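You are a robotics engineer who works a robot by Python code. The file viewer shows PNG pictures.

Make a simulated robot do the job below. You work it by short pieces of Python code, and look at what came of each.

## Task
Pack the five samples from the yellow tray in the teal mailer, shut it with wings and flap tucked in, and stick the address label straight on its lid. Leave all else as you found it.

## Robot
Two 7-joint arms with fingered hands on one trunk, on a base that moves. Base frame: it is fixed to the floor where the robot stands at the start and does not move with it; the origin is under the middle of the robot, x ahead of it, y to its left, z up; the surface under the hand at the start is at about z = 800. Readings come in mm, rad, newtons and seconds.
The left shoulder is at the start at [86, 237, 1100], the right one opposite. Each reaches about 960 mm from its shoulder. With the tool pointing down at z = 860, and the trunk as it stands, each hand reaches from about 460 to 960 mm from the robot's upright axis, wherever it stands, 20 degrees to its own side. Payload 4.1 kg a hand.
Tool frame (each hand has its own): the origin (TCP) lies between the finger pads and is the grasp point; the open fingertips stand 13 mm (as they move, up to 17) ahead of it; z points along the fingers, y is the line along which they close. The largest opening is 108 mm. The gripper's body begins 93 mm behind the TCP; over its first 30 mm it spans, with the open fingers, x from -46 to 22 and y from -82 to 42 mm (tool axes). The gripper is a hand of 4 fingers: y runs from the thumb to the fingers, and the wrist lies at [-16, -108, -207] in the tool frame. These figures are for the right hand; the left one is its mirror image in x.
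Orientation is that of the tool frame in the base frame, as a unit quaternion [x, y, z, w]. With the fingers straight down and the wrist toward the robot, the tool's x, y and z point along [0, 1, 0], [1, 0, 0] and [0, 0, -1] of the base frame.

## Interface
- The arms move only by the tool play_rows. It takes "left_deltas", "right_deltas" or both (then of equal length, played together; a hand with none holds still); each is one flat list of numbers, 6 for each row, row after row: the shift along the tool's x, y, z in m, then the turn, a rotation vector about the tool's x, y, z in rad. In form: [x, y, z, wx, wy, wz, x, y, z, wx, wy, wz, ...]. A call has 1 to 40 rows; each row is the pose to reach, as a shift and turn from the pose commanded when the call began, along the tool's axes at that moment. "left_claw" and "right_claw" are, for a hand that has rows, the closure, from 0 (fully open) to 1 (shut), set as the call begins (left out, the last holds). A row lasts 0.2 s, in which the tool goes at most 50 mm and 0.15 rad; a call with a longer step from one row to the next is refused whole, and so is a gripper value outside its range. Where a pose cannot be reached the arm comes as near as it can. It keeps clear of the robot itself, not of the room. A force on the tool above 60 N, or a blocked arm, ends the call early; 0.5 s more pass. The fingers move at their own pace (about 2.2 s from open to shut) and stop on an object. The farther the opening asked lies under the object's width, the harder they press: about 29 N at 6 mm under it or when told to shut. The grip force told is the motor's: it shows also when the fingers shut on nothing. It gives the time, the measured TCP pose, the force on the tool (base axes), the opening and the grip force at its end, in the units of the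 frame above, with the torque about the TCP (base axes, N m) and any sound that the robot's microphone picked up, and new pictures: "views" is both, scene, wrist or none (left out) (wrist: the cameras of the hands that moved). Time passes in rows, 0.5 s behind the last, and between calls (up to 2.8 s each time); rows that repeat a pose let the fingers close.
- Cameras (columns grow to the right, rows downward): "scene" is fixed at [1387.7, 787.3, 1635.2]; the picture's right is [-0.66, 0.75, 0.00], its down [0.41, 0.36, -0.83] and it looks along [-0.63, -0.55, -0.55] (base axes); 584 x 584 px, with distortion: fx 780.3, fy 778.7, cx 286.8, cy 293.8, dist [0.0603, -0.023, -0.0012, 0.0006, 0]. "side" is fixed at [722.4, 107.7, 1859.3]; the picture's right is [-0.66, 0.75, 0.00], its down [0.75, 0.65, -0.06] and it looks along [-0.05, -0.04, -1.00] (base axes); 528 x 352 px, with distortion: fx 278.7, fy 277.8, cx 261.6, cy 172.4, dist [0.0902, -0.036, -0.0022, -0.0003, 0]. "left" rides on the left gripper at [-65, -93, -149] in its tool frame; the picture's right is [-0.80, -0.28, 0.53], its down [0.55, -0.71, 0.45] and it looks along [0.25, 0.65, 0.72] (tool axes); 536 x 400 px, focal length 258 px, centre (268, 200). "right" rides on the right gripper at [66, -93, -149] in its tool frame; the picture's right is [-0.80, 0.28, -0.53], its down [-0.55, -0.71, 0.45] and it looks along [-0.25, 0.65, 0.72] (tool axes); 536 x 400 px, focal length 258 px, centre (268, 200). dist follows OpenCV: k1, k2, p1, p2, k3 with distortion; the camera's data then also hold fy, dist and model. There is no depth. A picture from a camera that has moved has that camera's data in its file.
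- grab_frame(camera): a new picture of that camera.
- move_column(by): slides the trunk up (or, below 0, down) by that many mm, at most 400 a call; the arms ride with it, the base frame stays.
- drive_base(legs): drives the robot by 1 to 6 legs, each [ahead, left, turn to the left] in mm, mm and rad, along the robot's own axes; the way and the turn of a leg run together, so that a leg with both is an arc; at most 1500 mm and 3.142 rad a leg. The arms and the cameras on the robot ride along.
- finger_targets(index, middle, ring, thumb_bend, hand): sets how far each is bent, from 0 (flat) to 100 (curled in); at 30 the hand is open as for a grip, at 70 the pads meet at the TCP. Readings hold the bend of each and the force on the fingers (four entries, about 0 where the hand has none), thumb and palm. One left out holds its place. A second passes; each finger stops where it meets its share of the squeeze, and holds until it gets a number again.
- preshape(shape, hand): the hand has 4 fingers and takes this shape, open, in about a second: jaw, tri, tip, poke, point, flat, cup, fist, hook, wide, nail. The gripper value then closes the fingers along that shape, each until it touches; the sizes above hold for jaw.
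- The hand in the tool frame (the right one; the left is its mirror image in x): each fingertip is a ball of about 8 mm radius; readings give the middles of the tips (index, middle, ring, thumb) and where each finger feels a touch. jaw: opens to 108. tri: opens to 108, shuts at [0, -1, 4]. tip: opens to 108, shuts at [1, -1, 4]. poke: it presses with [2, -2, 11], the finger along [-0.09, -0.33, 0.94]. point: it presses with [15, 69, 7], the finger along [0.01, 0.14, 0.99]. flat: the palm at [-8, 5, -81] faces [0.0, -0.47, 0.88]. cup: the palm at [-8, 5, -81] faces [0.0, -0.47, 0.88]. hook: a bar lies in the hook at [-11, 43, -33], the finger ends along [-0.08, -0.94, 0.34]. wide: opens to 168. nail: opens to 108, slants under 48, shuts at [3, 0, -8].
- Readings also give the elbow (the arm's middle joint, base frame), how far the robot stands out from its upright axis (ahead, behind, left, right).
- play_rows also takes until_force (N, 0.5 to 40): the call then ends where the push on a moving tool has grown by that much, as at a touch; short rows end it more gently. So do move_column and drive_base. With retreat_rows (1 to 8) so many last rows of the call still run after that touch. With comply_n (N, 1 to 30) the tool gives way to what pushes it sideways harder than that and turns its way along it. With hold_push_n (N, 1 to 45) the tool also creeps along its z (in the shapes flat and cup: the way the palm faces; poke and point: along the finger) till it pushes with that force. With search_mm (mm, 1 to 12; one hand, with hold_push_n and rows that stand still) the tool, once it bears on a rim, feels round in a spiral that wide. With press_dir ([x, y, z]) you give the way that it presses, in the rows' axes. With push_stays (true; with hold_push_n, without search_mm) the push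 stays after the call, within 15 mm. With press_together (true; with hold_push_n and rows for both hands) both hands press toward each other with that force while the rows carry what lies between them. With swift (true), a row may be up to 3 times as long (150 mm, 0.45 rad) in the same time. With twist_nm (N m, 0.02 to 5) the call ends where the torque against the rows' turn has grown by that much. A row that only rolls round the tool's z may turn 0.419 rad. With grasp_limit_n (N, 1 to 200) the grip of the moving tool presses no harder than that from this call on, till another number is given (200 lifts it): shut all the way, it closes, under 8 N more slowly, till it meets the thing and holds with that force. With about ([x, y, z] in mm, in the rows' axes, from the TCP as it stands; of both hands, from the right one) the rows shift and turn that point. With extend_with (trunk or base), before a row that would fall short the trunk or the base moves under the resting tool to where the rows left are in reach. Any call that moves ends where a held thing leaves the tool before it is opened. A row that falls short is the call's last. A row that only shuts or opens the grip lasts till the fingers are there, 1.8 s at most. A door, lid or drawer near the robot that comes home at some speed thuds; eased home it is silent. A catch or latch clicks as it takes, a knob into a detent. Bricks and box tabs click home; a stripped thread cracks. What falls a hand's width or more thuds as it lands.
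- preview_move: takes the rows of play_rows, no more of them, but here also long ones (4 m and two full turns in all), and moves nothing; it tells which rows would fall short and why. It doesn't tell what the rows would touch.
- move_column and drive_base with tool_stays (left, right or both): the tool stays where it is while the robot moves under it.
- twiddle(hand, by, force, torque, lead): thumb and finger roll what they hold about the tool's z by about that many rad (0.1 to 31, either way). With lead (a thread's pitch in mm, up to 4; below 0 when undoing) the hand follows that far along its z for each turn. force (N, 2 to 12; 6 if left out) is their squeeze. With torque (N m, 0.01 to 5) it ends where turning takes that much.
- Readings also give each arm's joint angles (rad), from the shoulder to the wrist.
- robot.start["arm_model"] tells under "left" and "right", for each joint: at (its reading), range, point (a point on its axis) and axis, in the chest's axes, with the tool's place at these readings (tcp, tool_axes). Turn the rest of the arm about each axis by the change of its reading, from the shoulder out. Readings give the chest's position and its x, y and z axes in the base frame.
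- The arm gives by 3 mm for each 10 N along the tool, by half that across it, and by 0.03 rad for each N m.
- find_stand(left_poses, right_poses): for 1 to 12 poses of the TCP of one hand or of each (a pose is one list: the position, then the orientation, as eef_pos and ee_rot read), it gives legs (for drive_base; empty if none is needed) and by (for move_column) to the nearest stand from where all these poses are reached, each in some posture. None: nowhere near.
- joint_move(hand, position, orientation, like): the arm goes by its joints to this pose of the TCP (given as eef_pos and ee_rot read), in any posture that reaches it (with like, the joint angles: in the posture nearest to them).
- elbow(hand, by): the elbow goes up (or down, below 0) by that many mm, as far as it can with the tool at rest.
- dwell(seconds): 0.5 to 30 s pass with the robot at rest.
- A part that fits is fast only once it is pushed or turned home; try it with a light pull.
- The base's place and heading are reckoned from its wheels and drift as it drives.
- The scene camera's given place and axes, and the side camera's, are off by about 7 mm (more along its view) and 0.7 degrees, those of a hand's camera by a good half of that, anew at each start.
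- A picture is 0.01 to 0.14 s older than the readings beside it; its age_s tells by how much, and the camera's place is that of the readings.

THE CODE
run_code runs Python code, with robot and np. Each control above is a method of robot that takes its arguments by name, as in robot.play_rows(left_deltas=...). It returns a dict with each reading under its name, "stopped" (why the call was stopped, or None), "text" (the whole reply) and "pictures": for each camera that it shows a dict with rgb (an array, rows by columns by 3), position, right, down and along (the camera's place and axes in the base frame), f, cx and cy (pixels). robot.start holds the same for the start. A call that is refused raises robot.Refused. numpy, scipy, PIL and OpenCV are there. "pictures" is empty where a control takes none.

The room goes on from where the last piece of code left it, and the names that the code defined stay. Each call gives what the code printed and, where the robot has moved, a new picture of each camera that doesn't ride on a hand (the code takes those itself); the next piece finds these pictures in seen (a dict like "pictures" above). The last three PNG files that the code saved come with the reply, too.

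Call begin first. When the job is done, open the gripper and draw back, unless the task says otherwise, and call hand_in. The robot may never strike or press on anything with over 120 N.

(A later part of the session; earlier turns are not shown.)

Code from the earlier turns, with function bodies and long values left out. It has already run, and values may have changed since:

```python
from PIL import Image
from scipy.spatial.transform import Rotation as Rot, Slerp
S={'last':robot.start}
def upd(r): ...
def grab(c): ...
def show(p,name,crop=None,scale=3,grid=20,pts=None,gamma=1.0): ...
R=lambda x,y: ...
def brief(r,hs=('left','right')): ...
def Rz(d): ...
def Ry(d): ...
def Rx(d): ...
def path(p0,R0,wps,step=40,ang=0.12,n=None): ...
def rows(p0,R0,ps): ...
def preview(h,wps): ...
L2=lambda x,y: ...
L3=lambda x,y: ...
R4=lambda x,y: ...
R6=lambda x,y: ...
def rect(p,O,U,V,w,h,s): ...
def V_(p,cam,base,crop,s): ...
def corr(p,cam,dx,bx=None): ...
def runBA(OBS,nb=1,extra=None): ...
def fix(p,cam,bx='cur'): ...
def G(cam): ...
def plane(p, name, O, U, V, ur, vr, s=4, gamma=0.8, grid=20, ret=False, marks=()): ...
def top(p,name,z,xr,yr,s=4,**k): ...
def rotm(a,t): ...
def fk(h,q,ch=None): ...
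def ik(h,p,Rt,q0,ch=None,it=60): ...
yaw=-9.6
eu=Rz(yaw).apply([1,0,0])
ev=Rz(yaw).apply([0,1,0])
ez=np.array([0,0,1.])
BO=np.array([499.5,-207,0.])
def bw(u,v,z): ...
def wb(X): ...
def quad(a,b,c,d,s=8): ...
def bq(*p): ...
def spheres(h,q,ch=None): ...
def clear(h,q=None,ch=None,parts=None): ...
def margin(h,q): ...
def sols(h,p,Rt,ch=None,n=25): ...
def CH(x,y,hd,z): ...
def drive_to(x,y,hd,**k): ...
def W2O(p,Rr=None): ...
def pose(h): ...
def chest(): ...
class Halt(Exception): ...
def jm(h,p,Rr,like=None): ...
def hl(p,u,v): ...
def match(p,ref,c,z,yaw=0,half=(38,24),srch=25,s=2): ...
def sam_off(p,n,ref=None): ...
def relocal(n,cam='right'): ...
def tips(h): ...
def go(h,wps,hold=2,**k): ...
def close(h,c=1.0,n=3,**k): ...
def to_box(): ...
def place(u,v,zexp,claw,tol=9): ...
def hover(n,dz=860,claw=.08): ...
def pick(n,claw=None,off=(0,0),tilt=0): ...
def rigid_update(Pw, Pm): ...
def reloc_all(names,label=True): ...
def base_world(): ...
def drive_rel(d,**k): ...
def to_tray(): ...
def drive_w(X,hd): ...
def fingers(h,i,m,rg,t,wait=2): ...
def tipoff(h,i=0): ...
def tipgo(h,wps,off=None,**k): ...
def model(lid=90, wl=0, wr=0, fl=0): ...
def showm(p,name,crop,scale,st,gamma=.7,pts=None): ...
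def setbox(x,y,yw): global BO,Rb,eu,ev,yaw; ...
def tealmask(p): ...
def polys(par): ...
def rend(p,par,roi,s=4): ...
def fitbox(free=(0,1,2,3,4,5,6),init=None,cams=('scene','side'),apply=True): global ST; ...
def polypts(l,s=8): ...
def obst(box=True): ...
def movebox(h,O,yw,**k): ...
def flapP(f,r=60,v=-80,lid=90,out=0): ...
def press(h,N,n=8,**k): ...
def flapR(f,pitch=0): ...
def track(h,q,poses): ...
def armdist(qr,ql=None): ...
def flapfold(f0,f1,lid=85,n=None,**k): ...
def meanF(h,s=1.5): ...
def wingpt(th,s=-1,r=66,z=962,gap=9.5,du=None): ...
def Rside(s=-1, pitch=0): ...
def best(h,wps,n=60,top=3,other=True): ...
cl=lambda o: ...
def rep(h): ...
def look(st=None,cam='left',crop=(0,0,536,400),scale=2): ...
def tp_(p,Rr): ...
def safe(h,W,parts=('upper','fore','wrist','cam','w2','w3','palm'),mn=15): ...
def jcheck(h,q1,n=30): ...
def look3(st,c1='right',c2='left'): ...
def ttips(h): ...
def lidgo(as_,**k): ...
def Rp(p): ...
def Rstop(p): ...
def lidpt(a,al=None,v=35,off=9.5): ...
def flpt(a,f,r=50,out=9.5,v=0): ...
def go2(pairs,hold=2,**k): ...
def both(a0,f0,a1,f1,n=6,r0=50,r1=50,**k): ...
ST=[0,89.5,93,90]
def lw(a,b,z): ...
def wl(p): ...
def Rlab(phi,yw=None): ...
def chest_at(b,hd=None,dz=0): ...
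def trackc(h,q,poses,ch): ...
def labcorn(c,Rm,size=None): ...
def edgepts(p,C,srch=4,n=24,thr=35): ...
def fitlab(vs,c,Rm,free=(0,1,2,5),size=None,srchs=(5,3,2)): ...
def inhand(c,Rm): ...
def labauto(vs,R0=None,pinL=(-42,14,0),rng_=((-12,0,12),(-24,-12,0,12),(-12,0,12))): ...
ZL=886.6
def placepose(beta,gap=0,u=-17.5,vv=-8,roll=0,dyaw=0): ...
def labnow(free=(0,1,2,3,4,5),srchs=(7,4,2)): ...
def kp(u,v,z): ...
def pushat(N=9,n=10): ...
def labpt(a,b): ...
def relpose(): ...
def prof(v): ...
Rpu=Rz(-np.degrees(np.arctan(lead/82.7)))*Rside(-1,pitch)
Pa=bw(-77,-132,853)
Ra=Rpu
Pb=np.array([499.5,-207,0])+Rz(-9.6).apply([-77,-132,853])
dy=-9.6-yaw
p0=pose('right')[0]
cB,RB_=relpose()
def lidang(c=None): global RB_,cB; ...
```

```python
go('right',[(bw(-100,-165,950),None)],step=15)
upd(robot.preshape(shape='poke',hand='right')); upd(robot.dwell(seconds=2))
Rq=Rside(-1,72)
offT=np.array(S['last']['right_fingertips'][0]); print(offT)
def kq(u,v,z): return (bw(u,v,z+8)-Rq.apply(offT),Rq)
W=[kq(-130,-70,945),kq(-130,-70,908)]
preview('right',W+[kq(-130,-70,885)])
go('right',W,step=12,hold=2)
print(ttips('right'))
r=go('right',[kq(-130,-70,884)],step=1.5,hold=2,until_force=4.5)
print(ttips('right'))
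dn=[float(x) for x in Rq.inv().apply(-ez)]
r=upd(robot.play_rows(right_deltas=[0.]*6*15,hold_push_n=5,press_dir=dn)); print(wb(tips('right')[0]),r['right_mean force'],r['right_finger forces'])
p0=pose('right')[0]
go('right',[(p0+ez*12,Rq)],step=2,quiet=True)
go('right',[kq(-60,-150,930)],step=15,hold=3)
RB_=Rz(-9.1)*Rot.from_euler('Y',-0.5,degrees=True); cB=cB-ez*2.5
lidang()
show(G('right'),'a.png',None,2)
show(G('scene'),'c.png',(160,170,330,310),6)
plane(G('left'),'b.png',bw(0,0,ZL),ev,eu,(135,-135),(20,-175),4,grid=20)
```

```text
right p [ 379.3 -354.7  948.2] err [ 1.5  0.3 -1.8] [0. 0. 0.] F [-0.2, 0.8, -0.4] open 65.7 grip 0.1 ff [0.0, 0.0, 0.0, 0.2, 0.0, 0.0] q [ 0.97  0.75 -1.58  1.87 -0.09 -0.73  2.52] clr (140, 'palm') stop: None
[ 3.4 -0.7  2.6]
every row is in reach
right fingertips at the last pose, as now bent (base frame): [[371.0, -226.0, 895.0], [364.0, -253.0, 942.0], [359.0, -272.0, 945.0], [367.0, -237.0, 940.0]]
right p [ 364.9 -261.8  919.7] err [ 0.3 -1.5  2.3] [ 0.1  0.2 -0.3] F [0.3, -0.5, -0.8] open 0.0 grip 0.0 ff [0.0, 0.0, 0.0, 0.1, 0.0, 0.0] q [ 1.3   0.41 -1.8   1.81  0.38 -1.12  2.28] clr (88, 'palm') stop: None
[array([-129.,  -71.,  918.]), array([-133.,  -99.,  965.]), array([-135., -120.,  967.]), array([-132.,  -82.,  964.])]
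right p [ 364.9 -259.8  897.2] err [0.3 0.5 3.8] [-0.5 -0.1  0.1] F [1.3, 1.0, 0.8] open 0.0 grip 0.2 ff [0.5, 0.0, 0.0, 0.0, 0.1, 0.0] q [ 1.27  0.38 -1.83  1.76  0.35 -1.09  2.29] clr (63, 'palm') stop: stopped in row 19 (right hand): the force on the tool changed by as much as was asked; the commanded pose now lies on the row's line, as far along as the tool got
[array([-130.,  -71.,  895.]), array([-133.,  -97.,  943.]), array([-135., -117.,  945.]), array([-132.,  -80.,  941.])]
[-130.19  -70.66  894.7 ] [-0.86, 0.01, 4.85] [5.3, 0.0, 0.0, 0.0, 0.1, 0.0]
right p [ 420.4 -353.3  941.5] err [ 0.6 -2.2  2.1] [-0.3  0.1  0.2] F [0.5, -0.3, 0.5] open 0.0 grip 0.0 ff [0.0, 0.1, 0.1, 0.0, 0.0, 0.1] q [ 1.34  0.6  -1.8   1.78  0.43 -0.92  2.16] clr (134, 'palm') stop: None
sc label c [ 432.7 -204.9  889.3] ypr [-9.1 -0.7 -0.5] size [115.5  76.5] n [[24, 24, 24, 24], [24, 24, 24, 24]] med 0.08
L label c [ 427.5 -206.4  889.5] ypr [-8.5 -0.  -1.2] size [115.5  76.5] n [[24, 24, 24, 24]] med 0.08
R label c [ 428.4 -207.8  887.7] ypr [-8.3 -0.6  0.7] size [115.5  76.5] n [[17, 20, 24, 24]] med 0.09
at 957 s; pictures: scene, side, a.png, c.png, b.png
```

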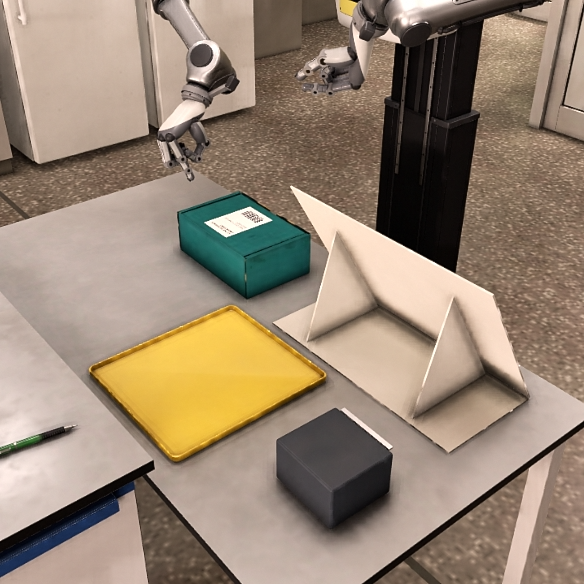

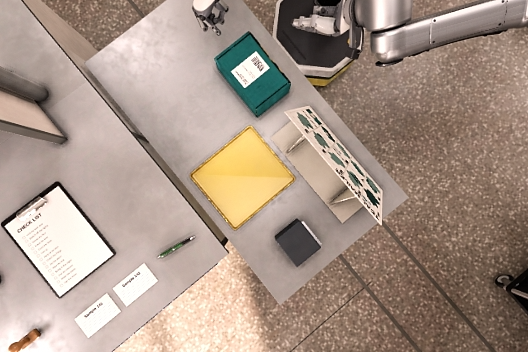

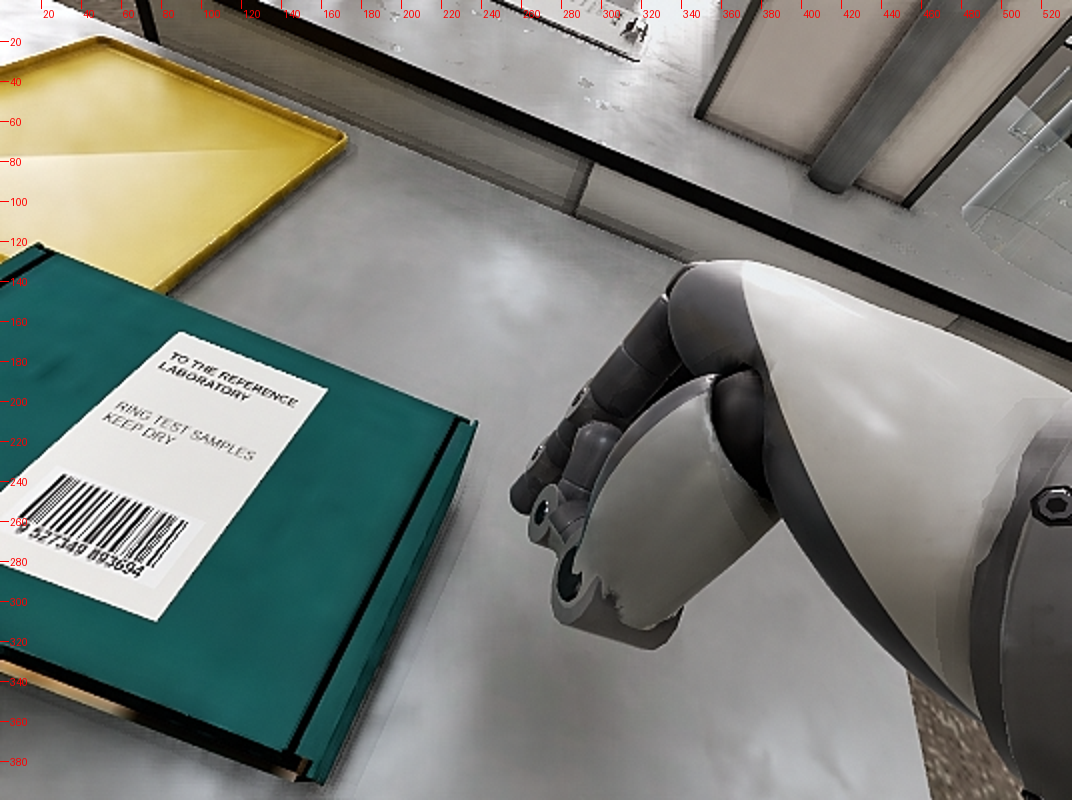

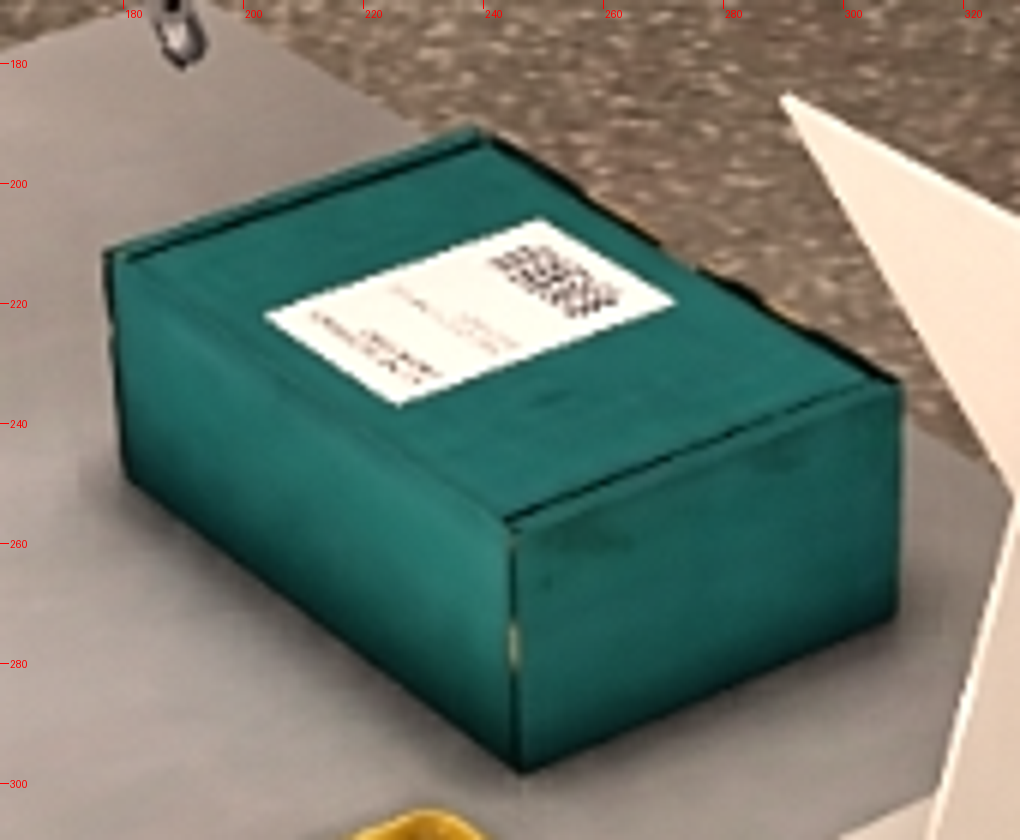

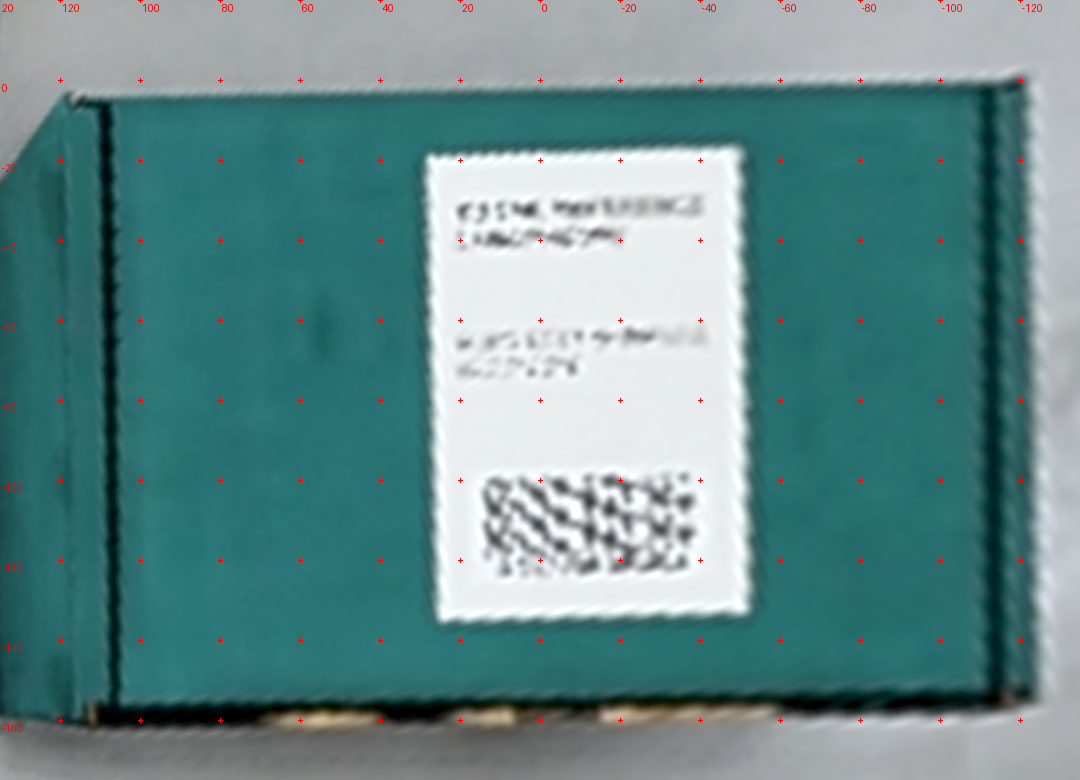

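```python
W=[(bw(-110,-230,1050),Rq)]
preview('right',W); go('right',W,step=20)
r=upd(robot.drive_base(legs=[[-150,0,0]])); print(r['stopped'],clear('left'),clear('right'))
for h in('left','right'):
    upd(robot.preshape(shape='jaw',hand=h)); close(h,0.0,n=6)
for k in range(2):
    upd(robot.dwell(seconds=25))
    cB,RB_,_=fitlab([G('scene'),G('side')],cB,RB_,free=(0,1,2,3,4,5))
fitbox(free=(0,1,2))
s0=np.asarray(robot.start['pictures']['scene']['rgb']).astype(np.uint8); s1=np.asarray(grab('scene')['rgb']).astype(np.uint8)
d0=np.asarray(robot.start['pictures']['side']['rgb']).astype(np.uint8); d1=np.asarray(grab('side')['rgb']).astype(np.uint8)
Image.fromarray(np.hstack([s0,s1])).save('a.png')
Image.fromarray(((s0.astype(int)+s1)//2).astype(np.uint8)).resize((1000,1000),Image.BICUBIC).save('b.png')
Image.fromarray(((d0.astype(int)+d1)//2).astype(np.uint8)).resize((1056,704),Image.BICUBIC).save('c.png')
```

```text
every row is in reach
right fingertips at the last pose, as now bent (base frame): [[371.0, -381.0, 1046.0], [363.0, -409.0, 1094.0], [357.0, -428.0, 1097.0], [366.0, -393.0, 1093.0]]
right p [ 356.8 -415.5 1048.4] err [-0.1  1.8 -1.6] [-0.2 -0.1 -0.3] F [-0.2, -1.0, -0.9] open 0.0 grip 0.0 ff [0.0, 0.0, 0.0, 0.1, 0.0, 0.1] q [ 1.48  0.9  -1.78  2.19  0.52 -1.02  2.16] clr (261, 'palm') stop: None
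None (341, 'cam') (292, 'palm')
left claw 0.0 p [ 204.9  -76.9 1179.9] open 104.1 grip 0.1 ff [0.0, 0.0, 0.0, 0.0, 0.0, 0.0] F [0.7, 0.7, 0.0] stop None
right claw 0.0 p [ 209.7 -393.1 1048.8] open 104.7 grip 0.0 ff [0.0, 0.0, 0.0, 0.1, 0.1, 0.0] F [-0.4, 0.7, 0.2] stop None
label c [ 432.7 -204.9  889.3] ypr [-9.1 -0.7 -0.5] size [115.5  76.5] n [[24, 24, 24, 24], [24, 24, 24, 24]] med 0.08
label c [ 432.7 -204.9  889.3] ypr [-9.1 -0.7 -0.5] size [115.5  76.5] n [[24, 24, 24, 24], [24, 24, 24, 24]] med 0.08
fit x,y,yaw,lid,wl,wr,fl [ 505.4 -209.3   -9.9    0.    89.5   93.    90. ]
at 1015 s; pictures: scene, side, a.png, b.png, c.png
```

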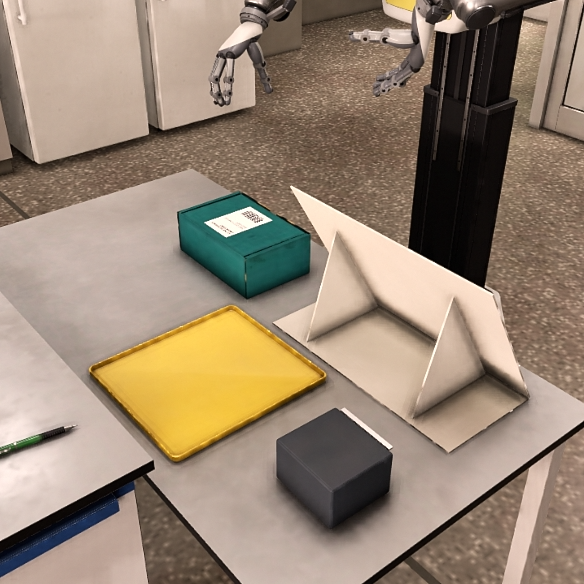

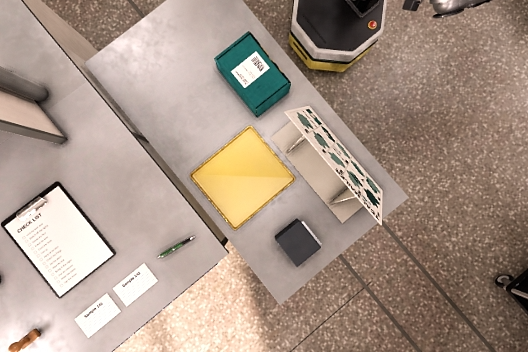

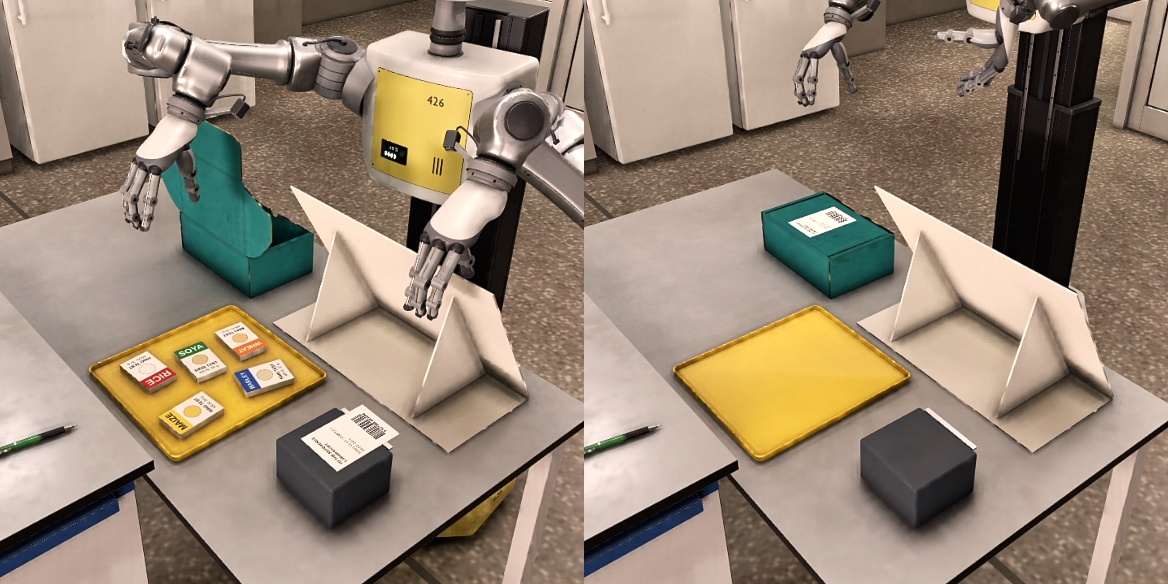

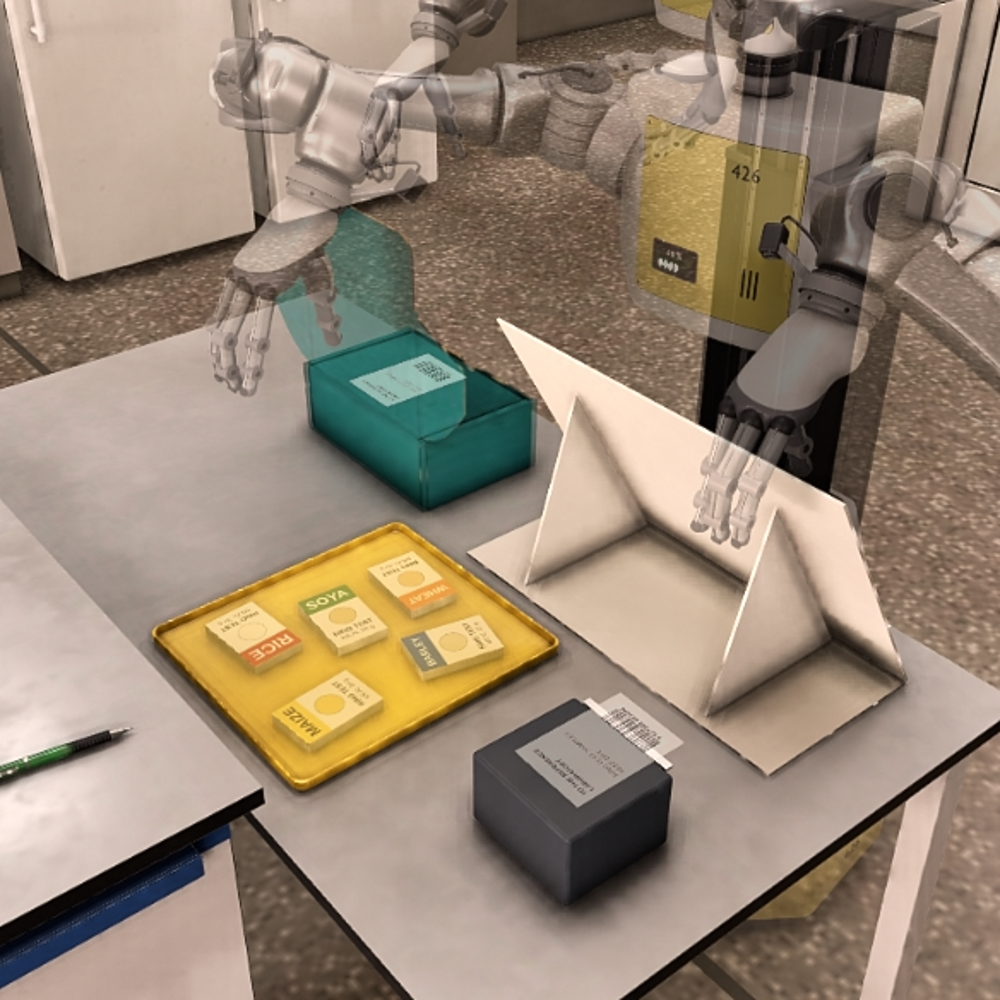

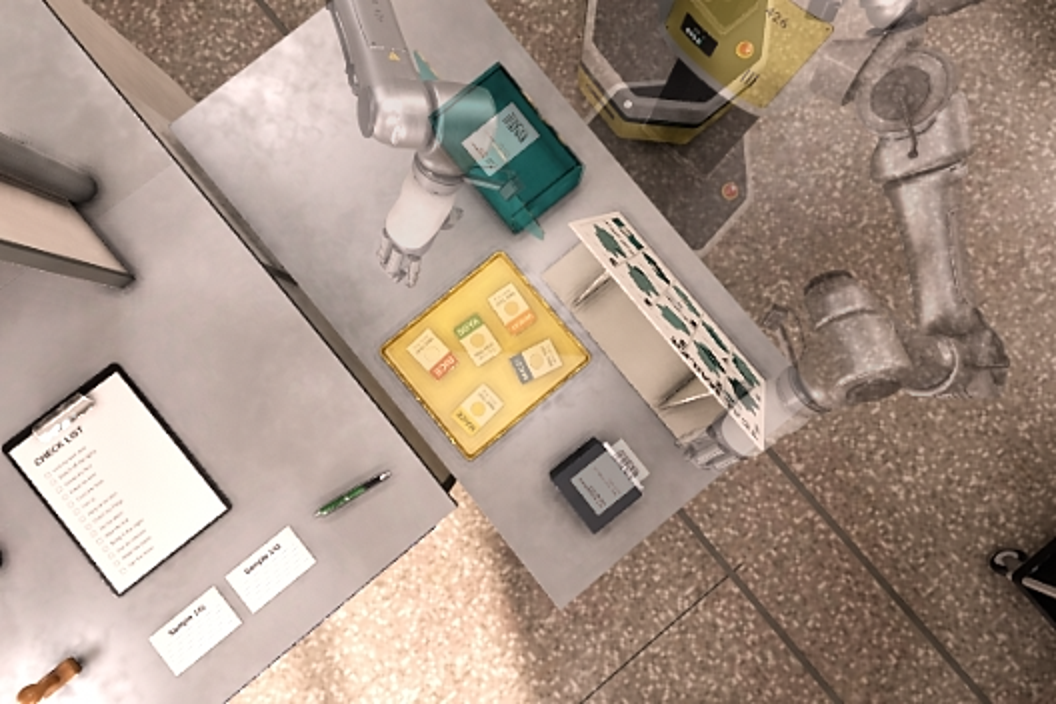

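Request:
hand_in()

```text
Handed in.
```

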